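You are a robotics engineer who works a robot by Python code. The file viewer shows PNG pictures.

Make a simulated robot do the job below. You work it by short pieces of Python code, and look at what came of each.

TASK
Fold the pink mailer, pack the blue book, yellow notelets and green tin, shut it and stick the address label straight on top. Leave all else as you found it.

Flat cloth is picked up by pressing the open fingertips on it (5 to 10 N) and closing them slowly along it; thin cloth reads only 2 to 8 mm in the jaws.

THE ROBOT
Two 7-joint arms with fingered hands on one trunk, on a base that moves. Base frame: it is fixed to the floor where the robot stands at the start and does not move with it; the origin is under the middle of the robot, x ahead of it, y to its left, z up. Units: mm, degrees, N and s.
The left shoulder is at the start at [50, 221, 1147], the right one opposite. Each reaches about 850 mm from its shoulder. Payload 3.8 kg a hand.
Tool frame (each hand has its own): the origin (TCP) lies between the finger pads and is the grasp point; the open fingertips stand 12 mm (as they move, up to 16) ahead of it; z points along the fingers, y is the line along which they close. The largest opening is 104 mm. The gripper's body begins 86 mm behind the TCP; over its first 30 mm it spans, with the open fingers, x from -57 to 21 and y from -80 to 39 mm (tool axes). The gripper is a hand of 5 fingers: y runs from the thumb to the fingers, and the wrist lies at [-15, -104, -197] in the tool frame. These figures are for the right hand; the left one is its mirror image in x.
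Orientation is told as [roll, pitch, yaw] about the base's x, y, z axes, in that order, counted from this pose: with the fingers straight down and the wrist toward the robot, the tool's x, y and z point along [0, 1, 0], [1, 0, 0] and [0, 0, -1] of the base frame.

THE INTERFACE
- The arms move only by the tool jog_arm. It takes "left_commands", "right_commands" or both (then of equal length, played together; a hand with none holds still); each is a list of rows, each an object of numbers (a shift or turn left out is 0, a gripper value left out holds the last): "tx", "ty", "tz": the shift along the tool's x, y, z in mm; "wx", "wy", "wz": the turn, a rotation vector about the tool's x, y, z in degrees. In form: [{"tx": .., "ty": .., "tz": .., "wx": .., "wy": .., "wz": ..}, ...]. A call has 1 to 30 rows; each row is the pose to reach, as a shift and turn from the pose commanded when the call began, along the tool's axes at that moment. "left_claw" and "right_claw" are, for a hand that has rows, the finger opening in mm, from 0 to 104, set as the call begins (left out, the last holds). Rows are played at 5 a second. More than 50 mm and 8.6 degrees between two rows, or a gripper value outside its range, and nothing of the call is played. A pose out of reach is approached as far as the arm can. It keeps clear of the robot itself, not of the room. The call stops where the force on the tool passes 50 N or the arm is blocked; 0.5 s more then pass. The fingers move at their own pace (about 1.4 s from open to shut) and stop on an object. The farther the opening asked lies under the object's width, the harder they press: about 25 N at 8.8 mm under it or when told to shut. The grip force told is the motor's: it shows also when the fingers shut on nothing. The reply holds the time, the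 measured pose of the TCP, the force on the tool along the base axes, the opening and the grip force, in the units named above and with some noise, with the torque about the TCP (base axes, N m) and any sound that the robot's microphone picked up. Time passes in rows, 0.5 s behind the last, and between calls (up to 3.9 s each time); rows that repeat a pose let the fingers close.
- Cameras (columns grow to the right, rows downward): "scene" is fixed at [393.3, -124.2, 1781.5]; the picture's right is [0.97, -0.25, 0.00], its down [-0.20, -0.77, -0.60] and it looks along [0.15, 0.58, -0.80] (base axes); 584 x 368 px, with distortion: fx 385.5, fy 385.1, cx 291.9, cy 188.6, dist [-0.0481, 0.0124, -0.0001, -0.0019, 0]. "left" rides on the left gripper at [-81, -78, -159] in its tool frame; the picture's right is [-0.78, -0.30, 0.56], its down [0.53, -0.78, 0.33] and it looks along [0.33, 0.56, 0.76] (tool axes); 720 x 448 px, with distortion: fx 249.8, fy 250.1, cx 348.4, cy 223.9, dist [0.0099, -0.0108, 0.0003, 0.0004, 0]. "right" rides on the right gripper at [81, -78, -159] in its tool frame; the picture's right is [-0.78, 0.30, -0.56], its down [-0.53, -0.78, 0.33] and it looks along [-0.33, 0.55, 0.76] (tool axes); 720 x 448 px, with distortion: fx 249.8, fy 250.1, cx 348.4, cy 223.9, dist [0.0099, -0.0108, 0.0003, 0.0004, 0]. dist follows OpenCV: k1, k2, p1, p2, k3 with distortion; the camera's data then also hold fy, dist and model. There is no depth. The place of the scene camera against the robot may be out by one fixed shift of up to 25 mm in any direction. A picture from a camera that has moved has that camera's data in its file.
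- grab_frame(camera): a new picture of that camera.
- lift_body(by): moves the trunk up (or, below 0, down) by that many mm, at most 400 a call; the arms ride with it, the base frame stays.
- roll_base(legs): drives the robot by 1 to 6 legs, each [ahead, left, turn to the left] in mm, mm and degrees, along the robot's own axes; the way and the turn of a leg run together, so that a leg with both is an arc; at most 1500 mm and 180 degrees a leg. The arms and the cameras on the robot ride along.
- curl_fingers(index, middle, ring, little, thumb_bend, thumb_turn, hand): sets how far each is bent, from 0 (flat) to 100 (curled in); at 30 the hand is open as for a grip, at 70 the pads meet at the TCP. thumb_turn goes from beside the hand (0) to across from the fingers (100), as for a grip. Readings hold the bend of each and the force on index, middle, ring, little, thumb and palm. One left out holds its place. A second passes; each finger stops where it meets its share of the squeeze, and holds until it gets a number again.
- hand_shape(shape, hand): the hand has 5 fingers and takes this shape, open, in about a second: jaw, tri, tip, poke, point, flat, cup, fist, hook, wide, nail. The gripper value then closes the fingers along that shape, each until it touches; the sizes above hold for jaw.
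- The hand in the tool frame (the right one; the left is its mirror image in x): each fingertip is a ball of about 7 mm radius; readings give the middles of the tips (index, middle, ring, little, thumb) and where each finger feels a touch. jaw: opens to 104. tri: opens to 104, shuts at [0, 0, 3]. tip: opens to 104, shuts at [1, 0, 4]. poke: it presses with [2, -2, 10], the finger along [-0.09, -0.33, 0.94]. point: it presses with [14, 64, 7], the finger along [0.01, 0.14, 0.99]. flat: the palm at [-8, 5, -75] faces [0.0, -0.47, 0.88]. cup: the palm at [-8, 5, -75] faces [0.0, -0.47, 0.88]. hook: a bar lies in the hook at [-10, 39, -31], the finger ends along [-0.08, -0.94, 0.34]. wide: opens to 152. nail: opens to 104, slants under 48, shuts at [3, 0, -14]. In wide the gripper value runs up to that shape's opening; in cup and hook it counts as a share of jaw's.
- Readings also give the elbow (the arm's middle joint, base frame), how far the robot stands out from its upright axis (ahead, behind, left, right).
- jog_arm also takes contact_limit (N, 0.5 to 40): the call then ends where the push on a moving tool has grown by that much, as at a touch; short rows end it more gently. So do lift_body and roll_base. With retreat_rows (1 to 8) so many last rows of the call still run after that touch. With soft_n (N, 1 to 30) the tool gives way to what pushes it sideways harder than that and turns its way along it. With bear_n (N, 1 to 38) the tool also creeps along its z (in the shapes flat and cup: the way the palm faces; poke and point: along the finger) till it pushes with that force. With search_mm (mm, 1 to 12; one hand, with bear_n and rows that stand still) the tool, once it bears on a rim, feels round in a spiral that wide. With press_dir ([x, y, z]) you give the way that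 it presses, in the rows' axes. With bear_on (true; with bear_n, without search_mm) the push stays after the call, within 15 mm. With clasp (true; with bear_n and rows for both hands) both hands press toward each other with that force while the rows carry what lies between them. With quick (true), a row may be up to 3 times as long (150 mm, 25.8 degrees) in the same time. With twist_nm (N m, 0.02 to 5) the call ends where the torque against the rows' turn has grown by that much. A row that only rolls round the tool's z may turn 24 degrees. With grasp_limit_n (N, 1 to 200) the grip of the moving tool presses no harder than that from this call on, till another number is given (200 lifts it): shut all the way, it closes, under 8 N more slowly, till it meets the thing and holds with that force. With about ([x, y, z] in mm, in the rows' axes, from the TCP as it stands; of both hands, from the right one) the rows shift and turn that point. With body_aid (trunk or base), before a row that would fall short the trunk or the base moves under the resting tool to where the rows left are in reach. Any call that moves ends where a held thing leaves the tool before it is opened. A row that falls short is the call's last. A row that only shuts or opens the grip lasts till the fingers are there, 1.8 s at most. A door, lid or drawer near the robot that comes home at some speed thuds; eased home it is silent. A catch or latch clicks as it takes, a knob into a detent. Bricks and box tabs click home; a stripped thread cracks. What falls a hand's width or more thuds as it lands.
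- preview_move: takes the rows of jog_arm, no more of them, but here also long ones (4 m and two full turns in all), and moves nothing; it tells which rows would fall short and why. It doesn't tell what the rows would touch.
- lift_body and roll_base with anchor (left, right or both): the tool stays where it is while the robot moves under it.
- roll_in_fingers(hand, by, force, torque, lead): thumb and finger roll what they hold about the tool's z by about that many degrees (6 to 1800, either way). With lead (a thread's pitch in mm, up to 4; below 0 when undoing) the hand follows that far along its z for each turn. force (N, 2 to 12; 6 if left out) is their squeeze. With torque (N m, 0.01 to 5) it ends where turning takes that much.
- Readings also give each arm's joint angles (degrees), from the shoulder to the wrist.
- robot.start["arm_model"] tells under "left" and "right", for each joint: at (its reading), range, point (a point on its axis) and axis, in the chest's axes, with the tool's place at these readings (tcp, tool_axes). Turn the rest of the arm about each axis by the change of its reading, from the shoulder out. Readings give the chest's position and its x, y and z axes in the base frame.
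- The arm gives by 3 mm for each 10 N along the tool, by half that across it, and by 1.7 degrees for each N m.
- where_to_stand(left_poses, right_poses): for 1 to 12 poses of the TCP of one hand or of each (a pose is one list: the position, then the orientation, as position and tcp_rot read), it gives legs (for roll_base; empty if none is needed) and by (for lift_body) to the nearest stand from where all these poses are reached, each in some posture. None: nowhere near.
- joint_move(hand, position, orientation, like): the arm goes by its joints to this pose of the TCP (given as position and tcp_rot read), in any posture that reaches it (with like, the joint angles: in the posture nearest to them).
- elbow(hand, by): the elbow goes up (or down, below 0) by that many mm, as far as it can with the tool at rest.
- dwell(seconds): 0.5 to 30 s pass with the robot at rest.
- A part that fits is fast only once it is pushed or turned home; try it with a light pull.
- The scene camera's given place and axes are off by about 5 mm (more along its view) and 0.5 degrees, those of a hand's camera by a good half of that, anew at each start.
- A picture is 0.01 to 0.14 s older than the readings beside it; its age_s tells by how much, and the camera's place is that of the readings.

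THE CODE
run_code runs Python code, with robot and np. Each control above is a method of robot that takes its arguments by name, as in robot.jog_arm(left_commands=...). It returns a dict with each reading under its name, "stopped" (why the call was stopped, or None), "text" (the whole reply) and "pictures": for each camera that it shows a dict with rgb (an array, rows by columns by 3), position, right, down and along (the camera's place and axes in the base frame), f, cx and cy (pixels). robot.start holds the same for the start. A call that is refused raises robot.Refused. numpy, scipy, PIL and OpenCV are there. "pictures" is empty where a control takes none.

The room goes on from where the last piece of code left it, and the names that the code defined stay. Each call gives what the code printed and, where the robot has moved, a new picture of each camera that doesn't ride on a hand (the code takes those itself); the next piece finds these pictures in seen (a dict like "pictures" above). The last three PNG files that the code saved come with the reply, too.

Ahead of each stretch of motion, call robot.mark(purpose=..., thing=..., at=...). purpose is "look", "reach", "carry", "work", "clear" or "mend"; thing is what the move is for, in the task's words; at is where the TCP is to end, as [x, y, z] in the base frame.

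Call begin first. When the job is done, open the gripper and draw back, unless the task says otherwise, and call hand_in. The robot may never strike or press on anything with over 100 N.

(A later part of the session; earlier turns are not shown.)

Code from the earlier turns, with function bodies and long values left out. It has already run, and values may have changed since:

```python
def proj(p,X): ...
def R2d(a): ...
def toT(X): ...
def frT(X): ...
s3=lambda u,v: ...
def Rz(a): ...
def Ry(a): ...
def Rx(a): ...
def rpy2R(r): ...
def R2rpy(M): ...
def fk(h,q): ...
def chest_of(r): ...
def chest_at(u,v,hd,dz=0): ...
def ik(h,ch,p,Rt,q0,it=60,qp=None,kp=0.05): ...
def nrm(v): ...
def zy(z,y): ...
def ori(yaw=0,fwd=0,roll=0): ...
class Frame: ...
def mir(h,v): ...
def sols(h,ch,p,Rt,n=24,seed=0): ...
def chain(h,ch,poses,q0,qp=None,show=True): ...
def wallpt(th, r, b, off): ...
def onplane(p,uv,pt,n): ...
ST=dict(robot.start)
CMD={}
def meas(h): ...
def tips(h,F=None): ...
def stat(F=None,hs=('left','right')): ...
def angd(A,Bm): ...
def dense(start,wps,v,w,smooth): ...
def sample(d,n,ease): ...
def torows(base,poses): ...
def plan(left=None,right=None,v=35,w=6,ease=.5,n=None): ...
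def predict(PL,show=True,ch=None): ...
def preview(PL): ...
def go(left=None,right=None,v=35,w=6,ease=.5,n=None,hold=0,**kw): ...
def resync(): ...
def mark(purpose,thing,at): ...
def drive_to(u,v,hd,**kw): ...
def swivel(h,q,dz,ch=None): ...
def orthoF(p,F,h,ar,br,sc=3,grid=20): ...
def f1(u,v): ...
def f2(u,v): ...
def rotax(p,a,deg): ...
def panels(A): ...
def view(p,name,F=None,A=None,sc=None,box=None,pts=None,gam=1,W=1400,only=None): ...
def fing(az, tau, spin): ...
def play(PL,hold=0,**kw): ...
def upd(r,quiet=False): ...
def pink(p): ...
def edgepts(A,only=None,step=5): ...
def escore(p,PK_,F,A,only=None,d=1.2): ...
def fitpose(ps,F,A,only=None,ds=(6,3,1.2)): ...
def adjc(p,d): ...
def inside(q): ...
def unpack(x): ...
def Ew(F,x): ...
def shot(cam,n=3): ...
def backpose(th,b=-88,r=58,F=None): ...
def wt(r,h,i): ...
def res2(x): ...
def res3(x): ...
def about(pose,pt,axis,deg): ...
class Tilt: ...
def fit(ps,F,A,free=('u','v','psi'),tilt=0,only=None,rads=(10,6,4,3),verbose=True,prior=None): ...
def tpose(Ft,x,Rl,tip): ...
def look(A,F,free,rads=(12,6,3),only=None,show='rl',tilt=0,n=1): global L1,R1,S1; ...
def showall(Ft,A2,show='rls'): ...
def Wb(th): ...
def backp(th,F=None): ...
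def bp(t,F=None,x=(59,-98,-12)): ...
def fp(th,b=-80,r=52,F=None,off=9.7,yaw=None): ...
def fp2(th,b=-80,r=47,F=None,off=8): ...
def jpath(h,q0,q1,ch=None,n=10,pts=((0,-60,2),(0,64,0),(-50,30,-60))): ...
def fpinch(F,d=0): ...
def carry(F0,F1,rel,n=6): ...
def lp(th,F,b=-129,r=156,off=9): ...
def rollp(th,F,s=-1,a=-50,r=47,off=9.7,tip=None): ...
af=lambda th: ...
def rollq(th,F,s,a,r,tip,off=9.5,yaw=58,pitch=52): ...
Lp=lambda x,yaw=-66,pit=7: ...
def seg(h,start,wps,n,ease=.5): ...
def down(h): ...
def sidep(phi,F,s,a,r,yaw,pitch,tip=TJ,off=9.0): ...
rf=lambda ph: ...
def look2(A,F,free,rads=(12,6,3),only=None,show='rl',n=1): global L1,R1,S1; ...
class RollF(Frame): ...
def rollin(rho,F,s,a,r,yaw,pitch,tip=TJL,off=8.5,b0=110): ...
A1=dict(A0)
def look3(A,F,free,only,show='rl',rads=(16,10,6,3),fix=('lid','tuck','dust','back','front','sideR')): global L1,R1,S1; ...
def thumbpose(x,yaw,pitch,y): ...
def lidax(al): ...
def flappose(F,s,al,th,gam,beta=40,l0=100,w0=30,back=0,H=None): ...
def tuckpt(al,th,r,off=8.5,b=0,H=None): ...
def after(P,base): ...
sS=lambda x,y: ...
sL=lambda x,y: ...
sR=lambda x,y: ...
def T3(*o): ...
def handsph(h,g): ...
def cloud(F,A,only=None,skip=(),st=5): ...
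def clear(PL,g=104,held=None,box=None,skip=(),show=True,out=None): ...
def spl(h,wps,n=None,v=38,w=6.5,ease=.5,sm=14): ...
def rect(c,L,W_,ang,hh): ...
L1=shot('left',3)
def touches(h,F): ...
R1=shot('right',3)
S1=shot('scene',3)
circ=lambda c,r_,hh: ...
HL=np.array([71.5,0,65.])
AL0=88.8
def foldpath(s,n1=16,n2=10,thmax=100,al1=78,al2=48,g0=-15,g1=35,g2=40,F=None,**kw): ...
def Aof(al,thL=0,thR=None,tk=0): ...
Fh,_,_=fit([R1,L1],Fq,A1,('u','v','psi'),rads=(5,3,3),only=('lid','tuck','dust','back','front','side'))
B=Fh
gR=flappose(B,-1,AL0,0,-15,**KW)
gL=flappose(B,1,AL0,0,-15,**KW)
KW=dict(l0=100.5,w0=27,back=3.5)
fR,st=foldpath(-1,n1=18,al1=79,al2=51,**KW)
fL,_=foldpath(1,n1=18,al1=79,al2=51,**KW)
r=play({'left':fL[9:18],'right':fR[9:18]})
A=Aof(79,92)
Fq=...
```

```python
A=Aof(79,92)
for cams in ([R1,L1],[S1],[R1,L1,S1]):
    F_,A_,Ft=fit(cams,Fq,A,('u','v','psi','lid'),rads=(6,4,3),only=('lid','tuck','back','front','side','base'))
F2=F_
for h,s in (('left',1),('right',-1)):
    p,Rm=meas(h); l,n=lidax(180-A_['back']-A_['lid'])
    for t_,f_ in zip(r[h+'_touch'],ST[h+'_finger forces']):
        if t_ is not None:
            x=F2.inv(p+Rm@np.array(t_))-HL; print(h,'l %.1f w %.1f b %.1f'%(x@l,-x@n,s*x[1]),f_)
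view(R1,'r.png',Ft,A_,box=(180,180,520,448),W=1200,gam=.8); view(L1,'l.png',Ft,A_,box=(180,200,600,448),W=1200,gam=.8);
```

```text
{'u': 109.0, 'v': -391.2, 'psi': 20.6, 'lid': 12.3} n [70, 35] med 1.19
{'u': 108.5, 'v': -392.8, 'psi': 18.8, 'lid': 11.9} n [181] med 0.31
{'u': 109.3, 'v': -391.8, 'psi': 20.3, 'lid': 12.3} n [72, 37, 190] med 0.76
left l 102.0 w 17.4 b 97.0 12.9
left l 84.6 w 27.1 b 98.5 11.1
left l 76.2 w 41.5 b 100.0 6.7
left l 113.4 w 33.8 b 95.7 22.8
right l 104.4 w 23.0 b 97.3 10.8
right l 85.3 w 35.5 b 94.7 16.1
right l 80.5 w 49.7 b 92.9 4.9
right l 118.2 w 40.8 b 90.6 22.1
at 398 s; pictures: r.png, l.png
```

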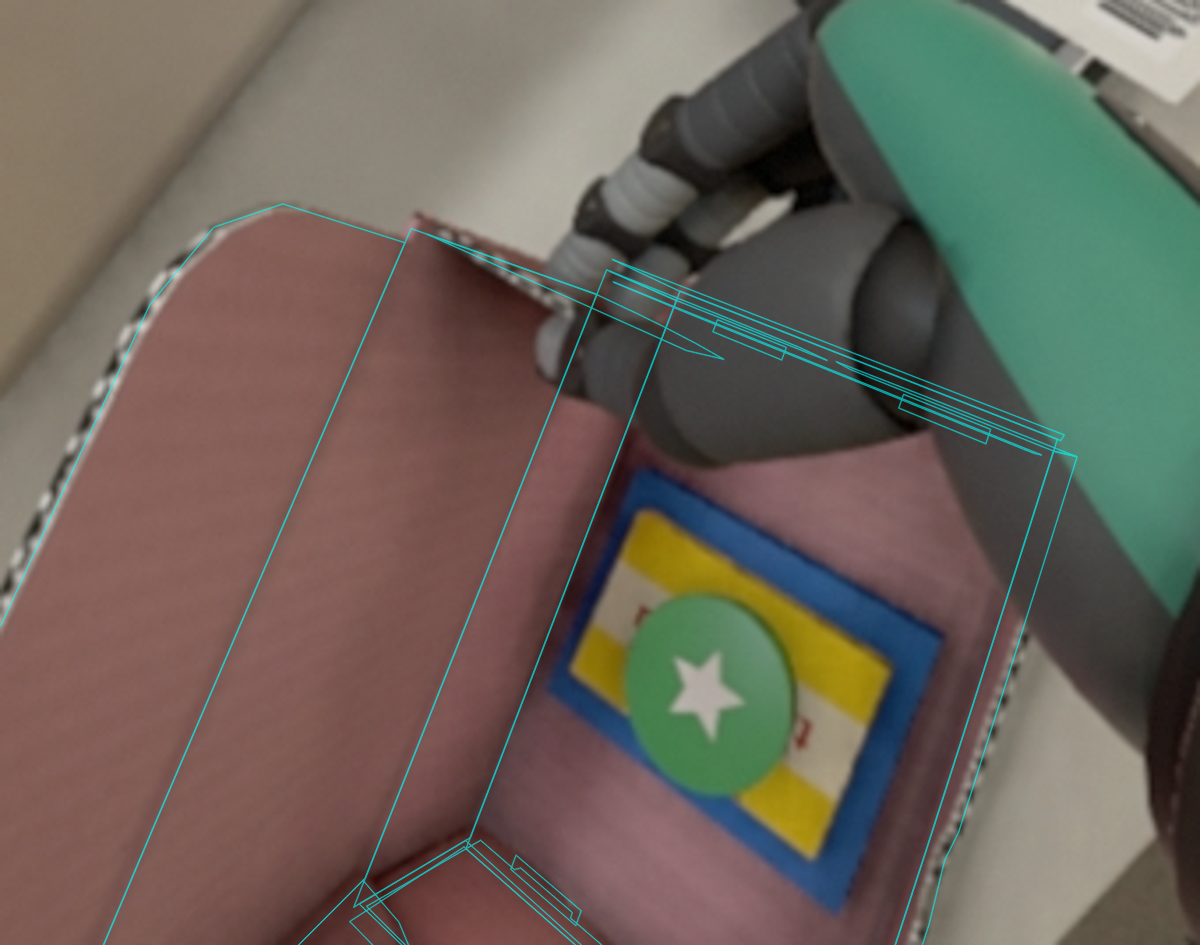

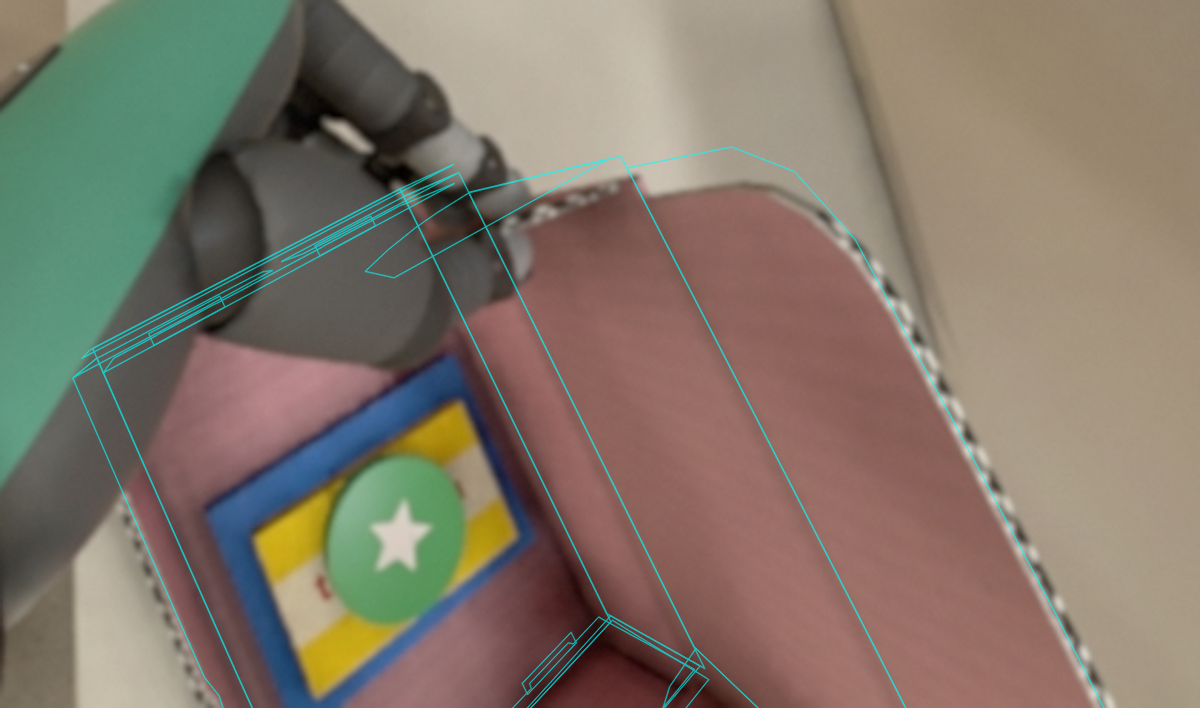

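```python
F3=Frame(109,-392.3,19.6)
l,n=lidax(79); LW={}
for h,s in (('left',1),('right',-1)):
    for nm,(p,Rm) in (('cmd',CMD[h]),('meas',meas(h))):
        x=F3.inv(p+3.5*Rm[:,2])-HL; print(h,nm,'l %.1f w %.1f b %.1f'%(x@l,-x@n,s*x[1]))
    LW[h]=dict(l0=float(x@l),w0=float(-x@n)/np.sin(np.radians(105)),back=3.5)
print(LW)
def lowpath(h,states,F): return [flappose(F,1 if h=='left' else -1,*x,**LW[h]) for x in states]
PL={}
for h in ('left','right'):
    ps=lowpath(h,[(77,106,36),(72,106,36),(68,106,36)],F3)
    PL[h]=seg(h,CMD[h],ps,6,.3)
    print(h,(F3.inv(ps[0][0])-F3.inv(CMD[h][0])).round(1),angd(ps[0][1],CMD[h][1]))
predict(PL);
```

```text
left cmd l 99.5 w 21.3 b 96.1
left meas l 99.9 w 22.7 b 99.5
right cmd l 100.8 w 28.3 b 88.4
right meas l 103.7 w 27.8 b 93.2
{'left': {'l0': 99.8735778198286, 'w0': np.float64(23.454186066008806), 'back': 3.5}, 'right': {'l0': 103.73260878900143, 'w0': np.float64(28.74489552207527), 'back': 3.5}}
left [-4.8 -5.8 -1.5] 7.837810741013096
right [-3.3 -0.6  1.1] 4.042319052388804
pred left 6 rows; err 0.0 q [ 20  14 -37 123 -30 -85 146] elb [-361. -244.   92.] elb v -254.0 -242.0 wr v max -353.0 wr [-101. -382.  240.]
pred right 6 rows; err 0.0 q [ 24  25 -40 125 -20 -83 150] elb [-167. -814.  112.] elb v -814.0 -785.0 wr v max -523.0 wr [ -54. -534.  242.]
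at 398 s; pictures: none, as the robot has not moved
```

```python
mark('work','pink mailer lid',PL['left'][-1][0])
r=play(PL); print(r['stopped'])
def flapstate(F,A,show='rls'):
    global R1,L1,S1
    R1=shot('right',2); L1=shot('left',2); S1=shot('scene',2)
    Fs,As,_=fit([S1],F,A,('u','v','psi','lid'),rads=(10,6,4,3),only=('lid','tuck','back','front','side','base'))
    F_,A_,Ft=fit([R1,L1,S1],Fs,As,('u','v','psi','lid'),rads=(6,4,3),only=('lid','tuck','back','front','side','base'))
    al=180-A_['back']-A_['lid']; l,n=lidax(al); print('alpha',round(al,1)); stat(F_)
    for h,s in (('left',1),('right',-1)):
        p,Rm=meas(h)
        for t_,f_ in zip(r.get(h+'_touch') or [],ST[h+'_finger forces']):
            if t_ is not None:
                x=F_.inv(p+Rm@np.array(t_))-HL; print(h,'l %.1f w %.1f b %.1f'%(x@l,-x@n,s*x[1]),f_)
    pt=np.r_[tips('right'),tips('left')]
    if 'r' in show: view(R1,'r.png',Ft,A_,box=(150,130,600,448),W=1200,gam=.8,pts=pt)
    if 'l' in show: view(L1,'l.png',Ft,A_,box=(150,130,600,448),W=1200,gam=.8,pts=pt)
    if 's' in show:
        c=proj(S1,Ft.o+[0,0,70])[0]; view(S1,'s.png',Ft,A_,pts=pt,box=(int(c[0]-90),int(c[1]-80),int(c[0]+90),int(c[1]+70)),W=1100)
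    return F_,A_
F4,A4=flapstate(F3,Aof(68,97))
```

```text
left off 3.4 mm 1.4 deg, force 8.9
  right off 5.0 mm 1.6 deg, force 7.9
None
{'u': 119.9, 'v': -370.3, 'psi': 17.9, 'lid': 28.0} n [210] med 0.46
{'u': 119.4, 'v': -368.9, 'psi': 17.9, 'lid': 27.9} n [8, 8, 215] med 0.43
alpha 63.5
t 399.3 base [64.3, -1.7, 41.4] chest [70.6, 7.1, 1153.1]
left tcp [ -9.9  76.5 149.8] rpy [-69.   20.6  74.2] F [0.4 8.4 3.1] gap 0.1 jaw ff [11.5, 11.4, 5.0, 0.0, 20.0, 0.0]
   idx [ -3.   80.7 153.2] thumb [ -8.5  66.  153.1] q [ 22  16 -39 122 -30 -87 147] elbT [-355. -235.   94.]
right tcp [ -11.8 -114.2  153. ] rpy [ 69.   20.5 -71. ] F [ 0.2 -7.8 -0.5] gap 0.9 jaw ff [9.9, 16.1, 4.6, 0.1, 21.0, 0.0]
   idx [  -4.2 -120.   154.1] thumb [ -11.2 -104.7  154.5] q [ 24  24 -39 125 -21 -85 149] elbT [-168. -811.  109.]
left l 111.1 w 26.9 b 75.8 11.5
left l 94.3 w 38.2 b 74.9 11.4
left l 87.5 w 54.2 b 73.1 5.0
left l 125.5 w 40.1 b 71.1 20.0
right l 114.0 w 27.0 b 116.0 9.9
right l 95.3 w 39.8 b 112.8 16.1
right l 91.7 w 54.4 b 110.7 4.6
right l 127.7 w 43.2 b 108.6 21.0
at 399 s; pictures: scene, r.png, l.png, s.png
```

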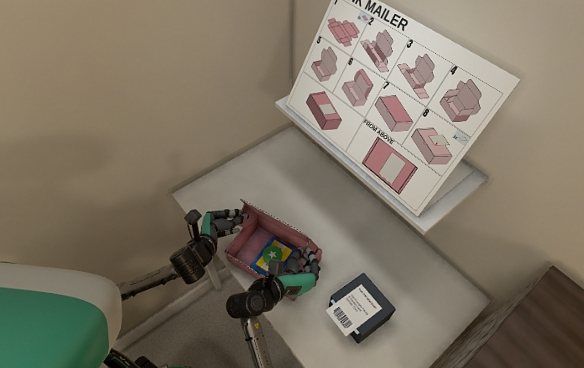

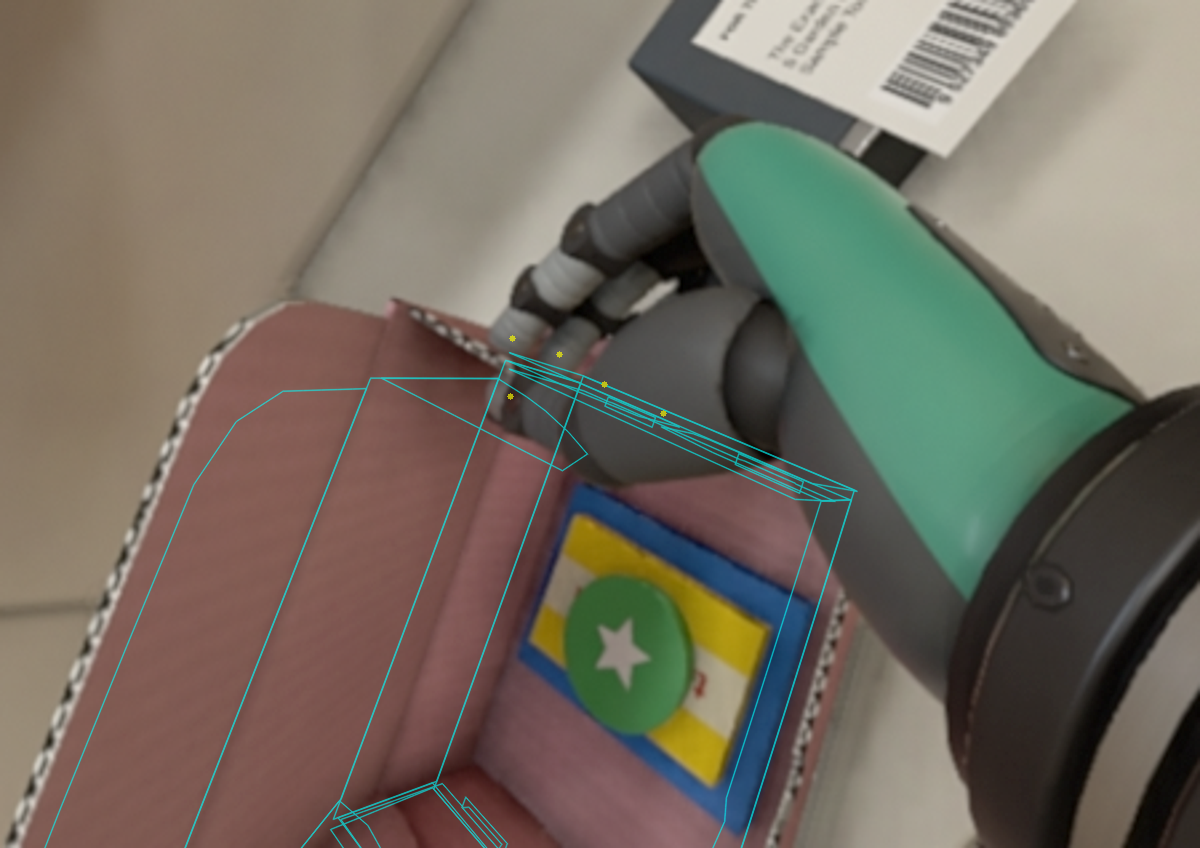

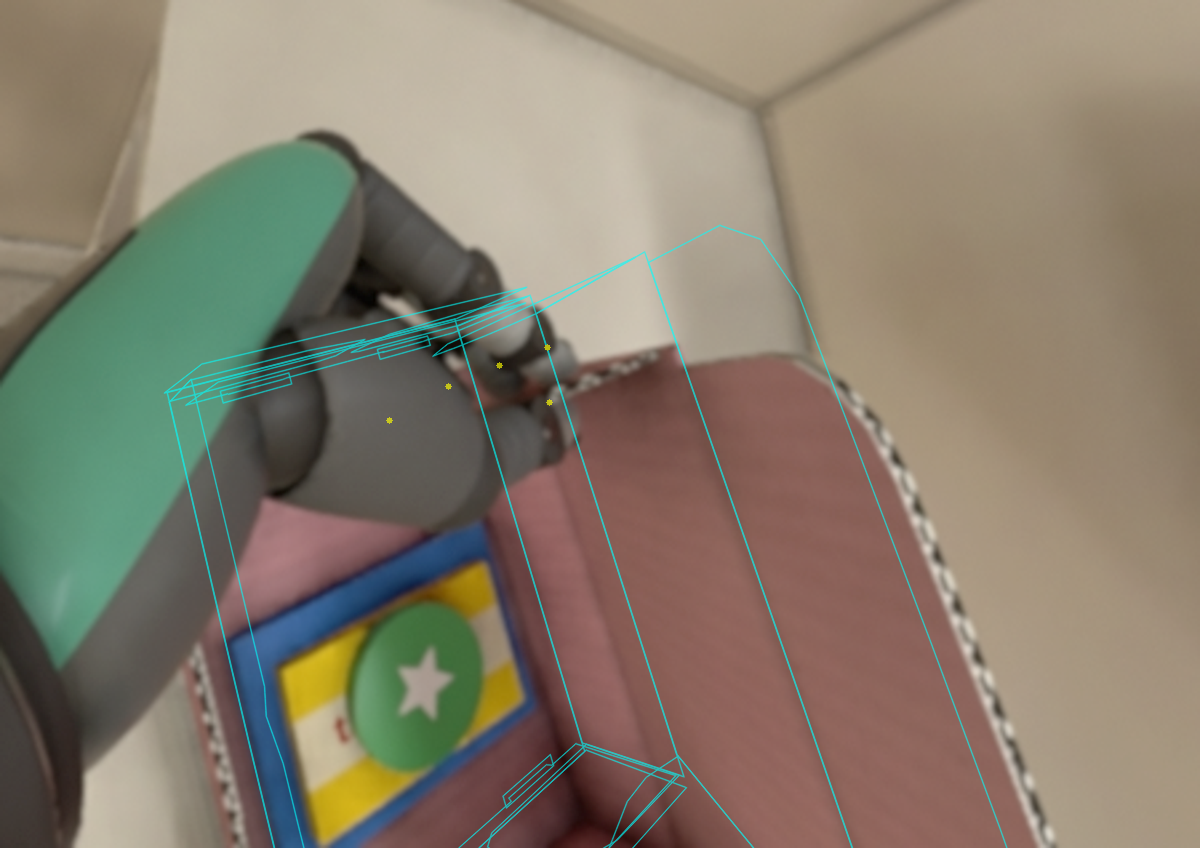

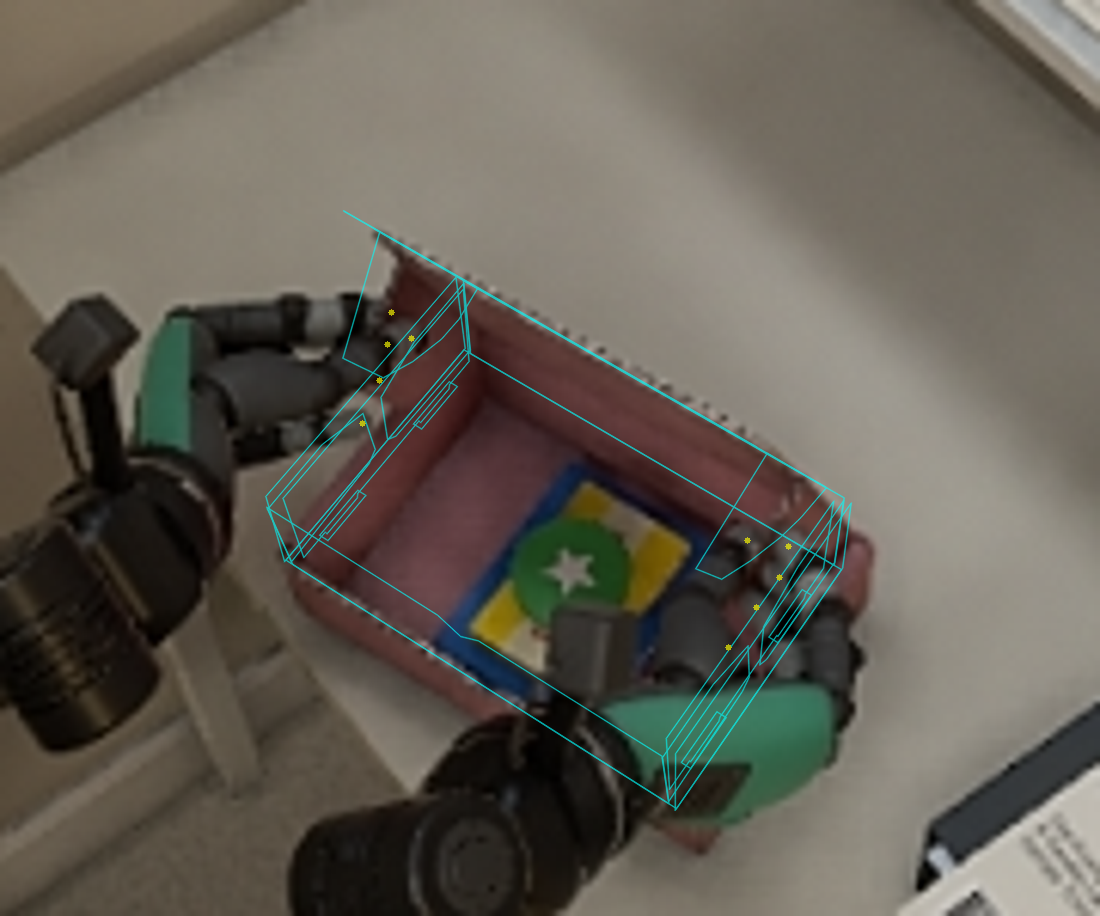

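```python
def flapstate(F,A,show='rls',new=True,free=('u','v','psi','lid'),only=('lid','tuck','back','front','side','base'),cams='rl'):
    global R1,L1,S1
    if new: R1=shot('right',2); L1=shot('left',2); S1=shot('scene',2)
    F_,A_,Ft=fit([{'r':R1,'l':L1,'s':S1}[c] for c in cams],F,A,free,rads=(8,5,3,3),only=only)
    al=180-A_['back']-A_['lid']; l,n=lidax(al); print('alpha',round(al,1)); stat(F_)
    for h,s in (('left',1),('right',-1)):
        p,Rm=meas(h)
        for t_,f_ in zip(r.get(h+'_touch') or [],ST[h+'_finger forces']):
            if t_ is not None:
                x=F_.inv(p+Rm@np.array(t_))-HL; print(h,'l %.1f w %.1f b %.1f'%(x@l,-x@n,s*x[1]),f_)
    pt=np.r_[tips('right'),tips('left')]
    if 'r' in show: view(R1,'r.png',Ft,A_,box=(150,130,600,448),W=1200,gam=.8,pts=pt)
    if 'l' in show: view(L1,'l.png',Ft,A_,box=(150,130,600,448),W=1200,gam=.8,pts=pt)
    if 's' in show:
        c=proj(S1,Ft.o+[0,0,70])[0]; view(S1,'s.png',Ft,A_,pts=pt,box=(int(c[0]-90),int(c[1]-80),int(c[0]+90),int(c[1]+70)),W=1100)
    return F_,A_
F4,A4=flapstate(Frame(109,-393,19.6),Aof(69,98),new=False)
```

```text
{'u': 105.6, 'v': -394.8, 'psi': 19.0, 'lid': 22.3} n [48, 22] med 0.30
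alpha 69.1
t 399.3 base [64.3, -1.7, 41.4] chest [70.6, 7.1, 1153.1]
left tcp [ 13.1  96.7 149.8] rpy [-69.   20.6  73.1] F [0.6 8.4 3.1] gap 0.1 jaw ff [11.5, 11.4, 5.0, 0.0, 20.0, 0.0]
   idx [ 20.  100.8 153.2] thumb [ 14.2  86.2 153.1] q [ 22  16 -39 122 -30 -87 147] elbT [-355. -235.   94.]
right tcp [  7.6 -93.9 153. ] rpy [ 69.   20.5 -72.1] F [ 0.1 -7.9 -0.5] gap 0.9 jaw ff [9.9, 16.1, 4.6, 0.1, 21.0, 0.0]
   idx [ 15.1 -99.9 154.1] thumb [  8.3 -84.4 154.5] q [ 24  24 -39 125 -21 -85 149] elbT [-168. -811.  109.]
left l 99.7 w 16.2 b 95.8 11.5
left l 82.0 w 25.7 b 95.0 11.4
left l 73.7 w 41.1 b 93.4 5.0
left l 112.9 w 30.8 b 91.5 20.0
right l 103.9 w 19.9 b 95.8 9.9
right l 84.1 w 30.8 b 92.6 16.1
right l 79.0 w 44.9 b 90.4 4.6
right l 115.9 w 37.2 b 88.1 21.0
at 399 s; pictures: r.png, l.png, s.png
```

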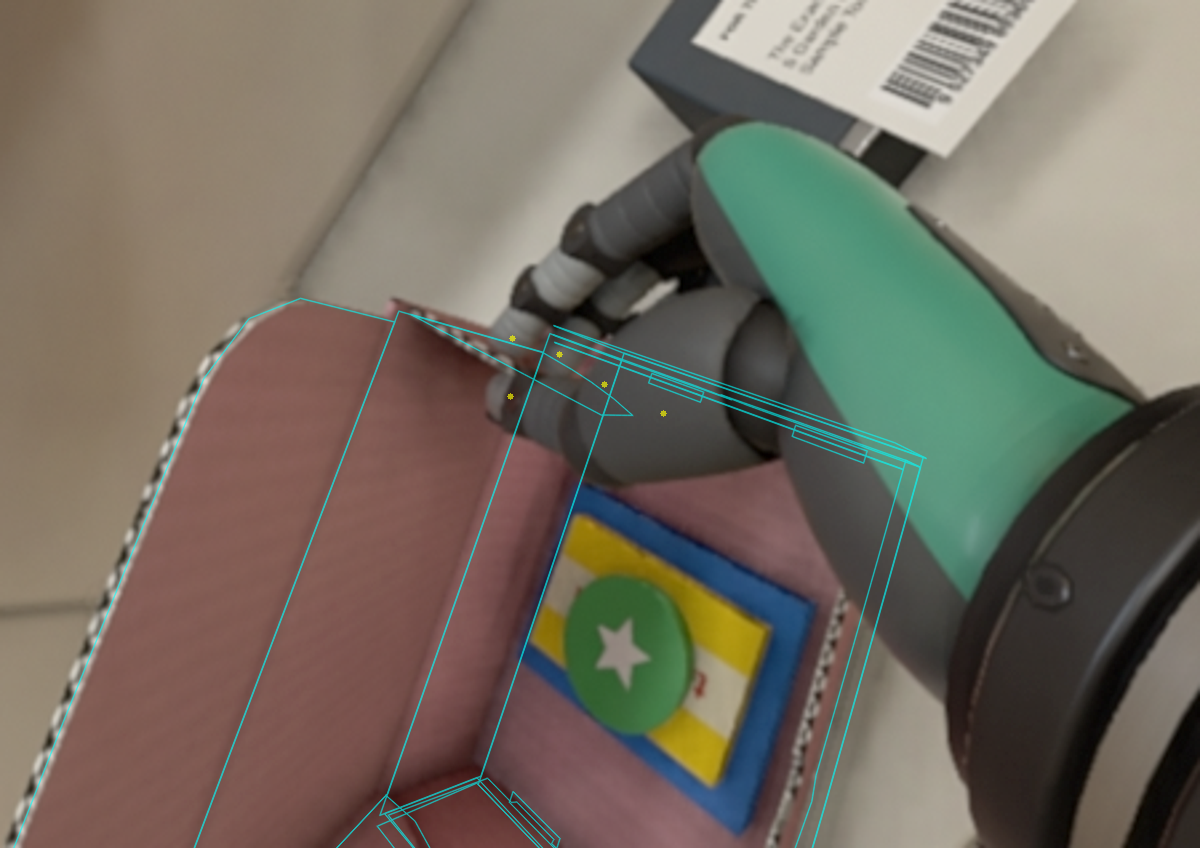

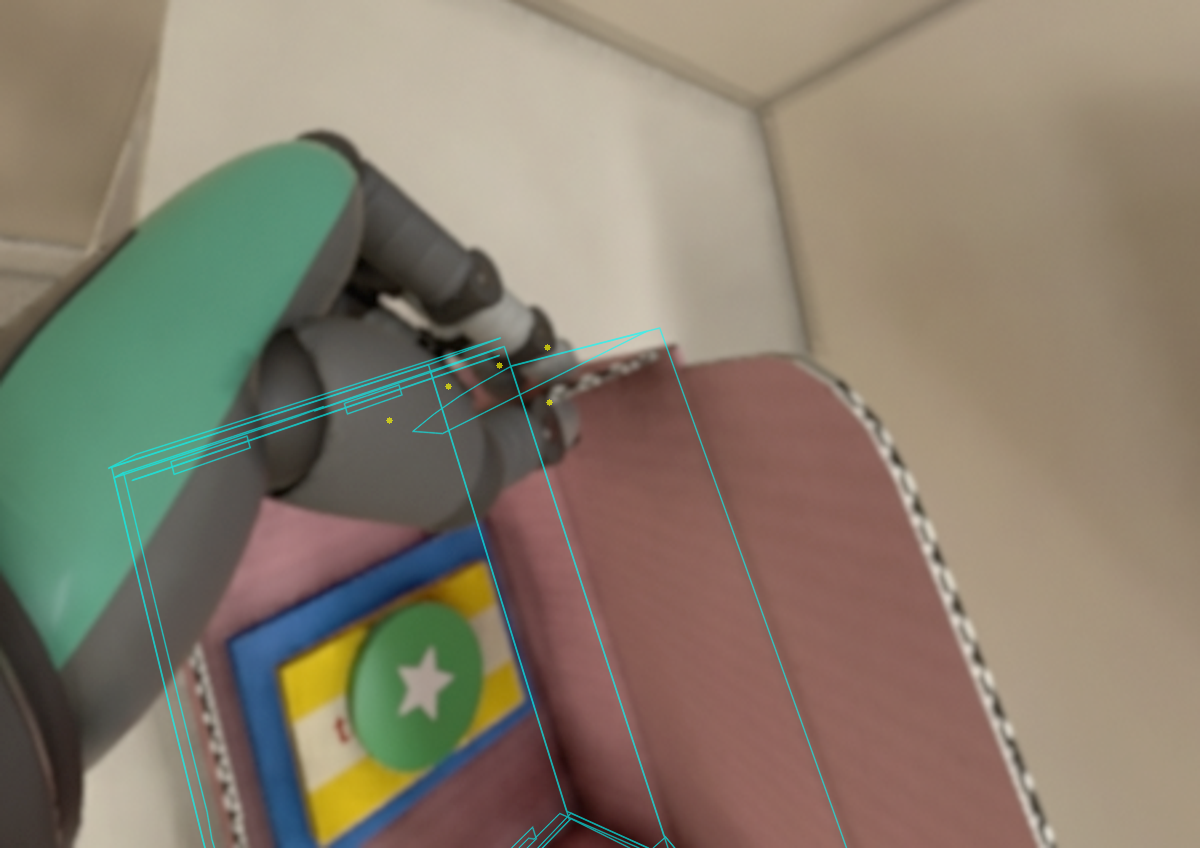

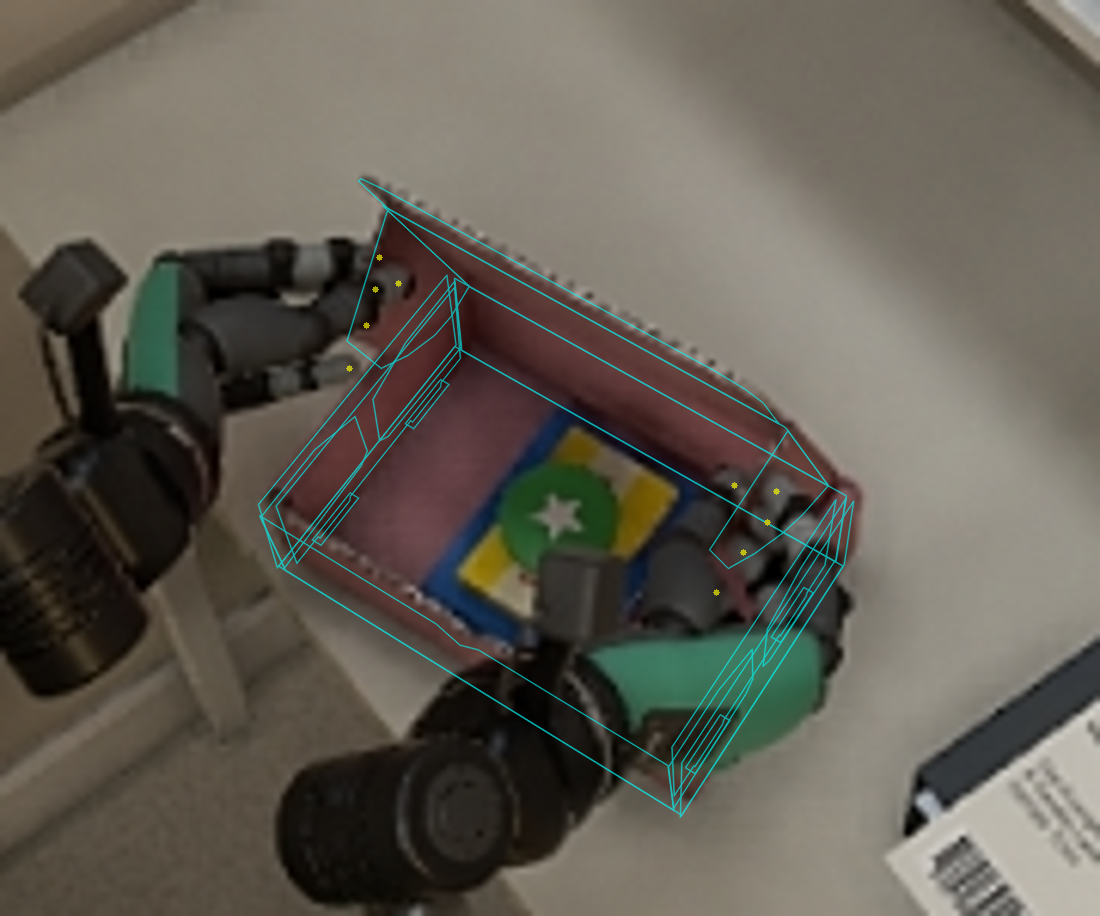

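```python
for u0,al in ((112,66.5),(115,65),(118,63)):
    F_,A_,Ft=fit([R1,L1,S1],Frame(u0,-392,19.3),Aof(al,98),('u','v','psi','lid'),rads=(4,3,3),only=('lid','tuck','back','front','side','base'))
F4,A4=flapstate(Frame(115,-392,19.3),Aof(65,98),new=False,cams='rls')
```

```text
{'u': 113.5, 'v': -391.0, 'psi': 19.1, 'lid': 23.9} n [47, 18, 246] med 0.81
{'u': 118.8, 'v': -389.8, 'psi': 18.4, 'lid': 25.9} n [39, 24, 257] med 0.98
{'u': 124.0, 'v': -388.1, 'psi': 18.1, 'lid': 27.6} n [22, 10, 225] med 0.55
{'u': 118.8, 'v': -389.8, 'psi': 18.3, 'lid': 25.9} n [40, 24, 257] med 1.00
alpha 65.5
t 399.3 base [64.3, -1.7, 41.4] chest [70.6, 7.1, 1153.1]
left tcp [ -2.2  96.3 149.8] rpy [-69.   20.6  73.8] F [0.5 8.4 3.1] gap 0.1 jaw ff [11.5, 11.4, 5.0, 0.0, 20.0, 0.0]
   idx [  4.7 100.4 153.2] thumb [ -0.9  85.8 153.1] q [ 22  16 -39 122 -30 -87 147] elbT [-355. -235.   94.]
right tcp [ -5.4 -94.4 153. ] rpy [ 69.   20.5 -71.4] F [ 0.1 -7.9 -0.5] gap 0.9 jaw ff [9.9, 16.1, 4.6, 0.1, 21.0, 0.0]
   idx [   2.2 -100.3  154.1] thumb [ -4.8 -84.9 154.5] q [ 24  24 -39 125 -21 -85 149] elbT [-168. -811.  109.]
left l 106.9 w 23.8 b 95.5 11.5
left l 89.8 w 34.4 b 94.7 11.4
left l 82.4 w 50.3 b 92.9 5.0
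left l 120.9 w 37.5 b 90.9 20.0
right l 110.3 w 25.1 b 96.2 9.9
right l 91.2 w 37.2 b 93.1 16.1
right l 87.1 w 51.7 b 90.9 4.6
right l 123.4 w 41.7 b 88.7 21.0
at 399 s; pictures: r.png, l.png, s.png
```

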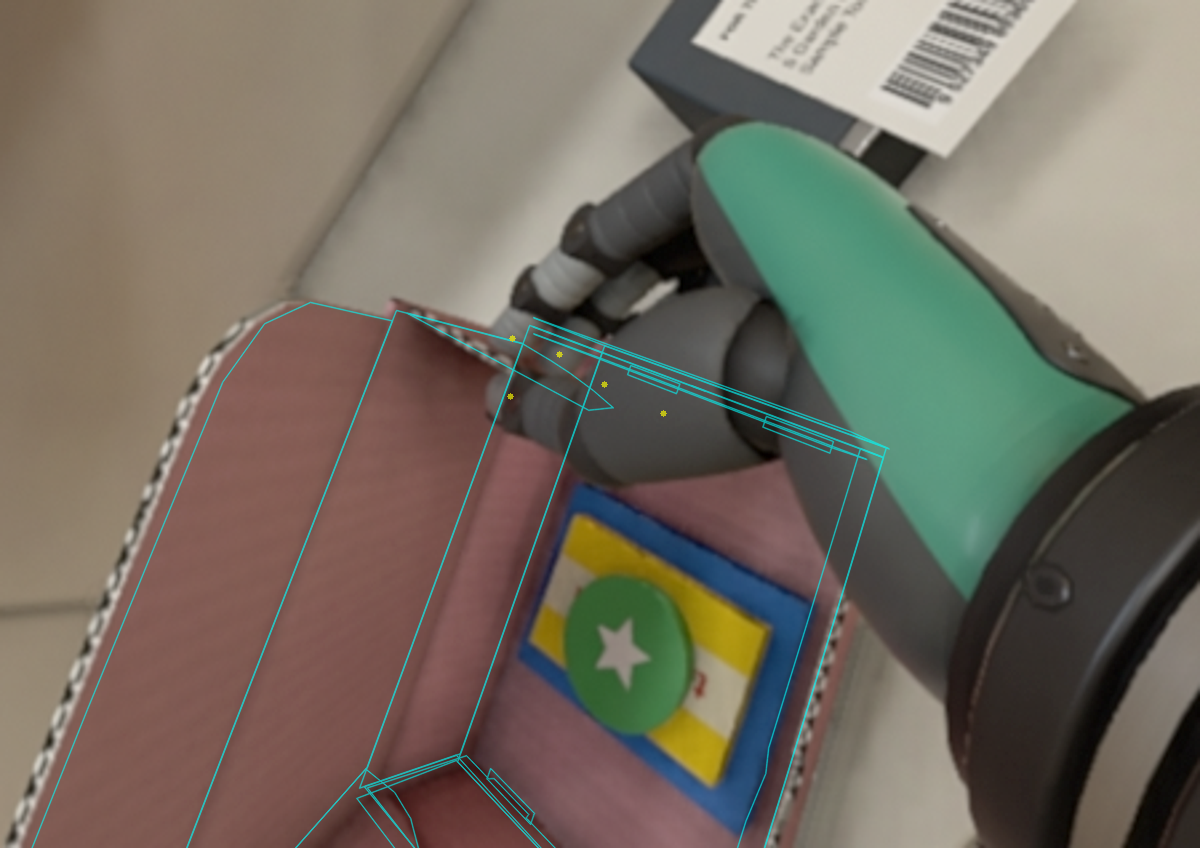

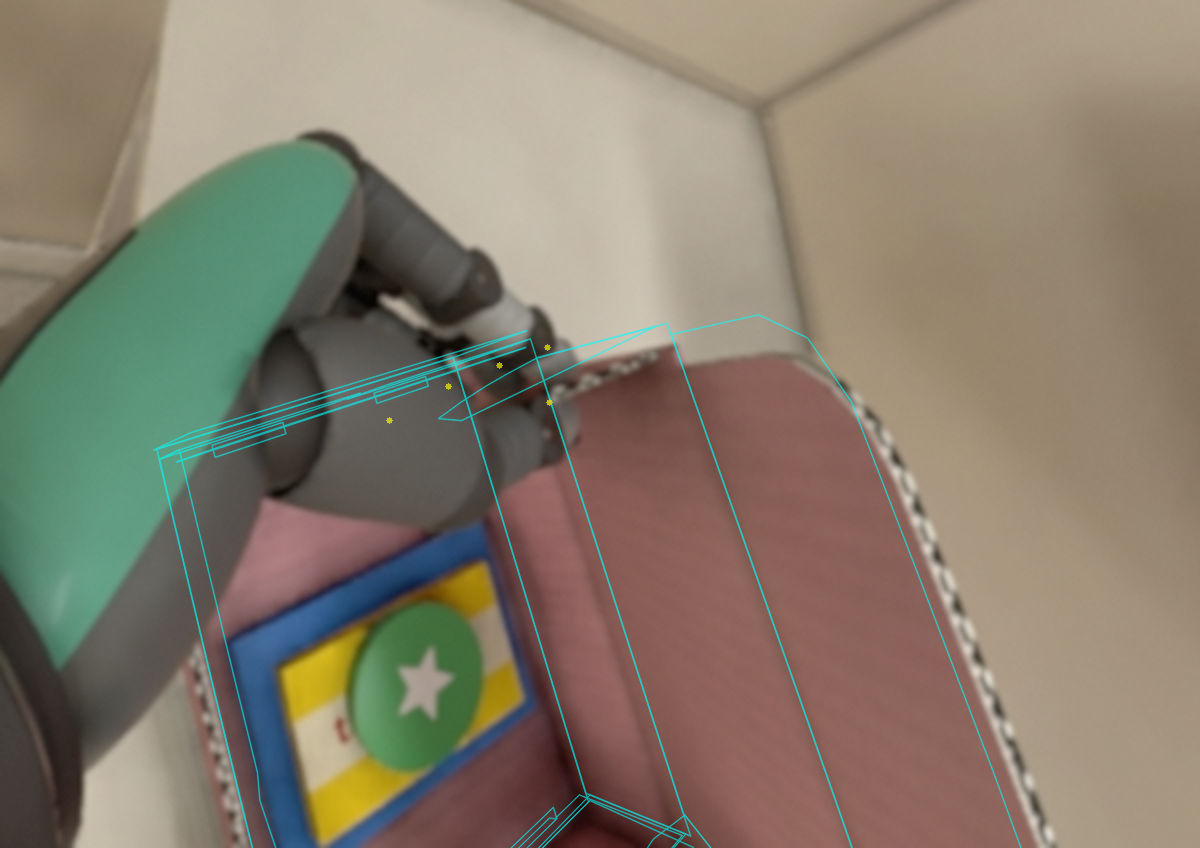

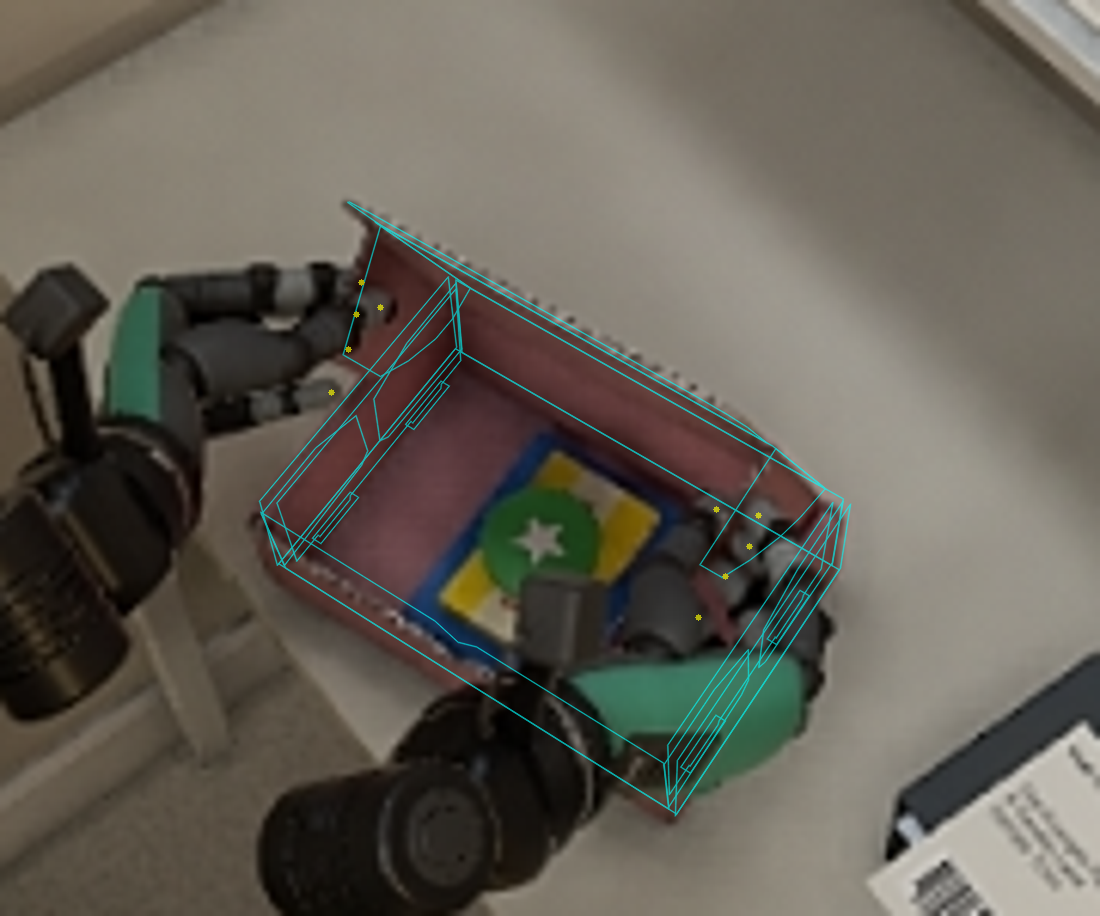

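```python
PL={h:seg(h,CMD[h],lowpath(h,[(62,106,36),(56,106,36),(52,106,36)],F3),8,.4) for h in ('left','right')}
out=predict(PL)
bx=[cloud(Frame(112,-392.3,19.3),Aof(a_,98),skip=('dust',),st=7) for a_ in np.linspace(66,51,8)]
clear(PL,g=4,box=bx,out=out)
mark('work','pink mailer lid',PL['left'][-1][0])
r=play(PL); print(r['stopped'])
F4,A4=flapstate(Frame(112,-392.3,19.3),Aof(51.5,98),cams='rls')
```

```text
pred left 8 rows; err 0.0 q [ 13  22 -45 120 -50 -71 167] elb [-408. -220.   94.] elb v -233.0 -220.0 wr v max -384.0 wr [-137. -395.  160.]
pred right 8 rows; err 0.0 q [ 14  30 -45 123 -44 -68 169] elb [-208. -849.  108.] elb v -849.0 -818.0 wr v max -535.0 wr [ -90. -546.  160.]
left {'lid': (9, 7, 0), 'inL': (15, 7, 15), 'sideL': (13, 7, 16), 'front': (32, 7, 23)} maxdq 3.0
right {'lid': (13, 2, 0), 'sideR': (11, 7, 16), 'inR': (15, 7, 15), 'front': (34, 7, 23)} maxdq 4.0
  left off 3.2 mm 1.5 deg, force 7.3
  right off 3.5 mm 1.4 deg, force 7.2
None
{'u': 113.3, 'v': -391.4, 'psi': 19.3, 'lid': 38.7} n [75, 44, 276] med 0.51
alpha 52.7
t 401.4 base [64.3, -1.7, 41.4] chest [70.7, 7.0, 1153.1]
left tcp [-15.4  95.6 130.4] rpy [-85.   14.8  67.9] F [0.2 7.  2. ] gap 0.1 jaw ff [10.7, 10.3, 6.6, 0.1, 20.6, 0.0]
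   idx [ -8.4  98.2 134.9] thumb [-15.3  85.  133.8] q [  8  16 -40 120 -54 -67 162] elbT [-421. -253.   84.]
right tcp [-19.5 -93.2 130.1] rpy [ 84.6  15.2 -67.4] F [-0.1 -7.2 -0.1] gap 0.0 jaw ff [10.2, 14.1, 4.0, 0.0, 19.4, 0.0]
   idx [ -12.  -100.3  133.8] thumb [-20.1 -83.9 132. ] q [  6  21 -37 123 -47 -63 161] elbT [-248. -822.   84.]
left l 105.2 w 20.9 b 94.4 10.7
left l 87.0 w 31.6 b 93.7 10.3
left l 78.3 w 47.5 b 92.3 6.6
left l 117.6 w 36.9 b 89.5 20.6
right l 104.9 w 23.4 b 94.0 10.2
right l 85.9 w 35.1 b 93.3 14.1
right l 79.4 w 50.3 b 88.9 4.0
right l 117.9 w 40.2 b 88.8 19.4
at 401 s; pictures: scene, r.png, l.png, s.png
```

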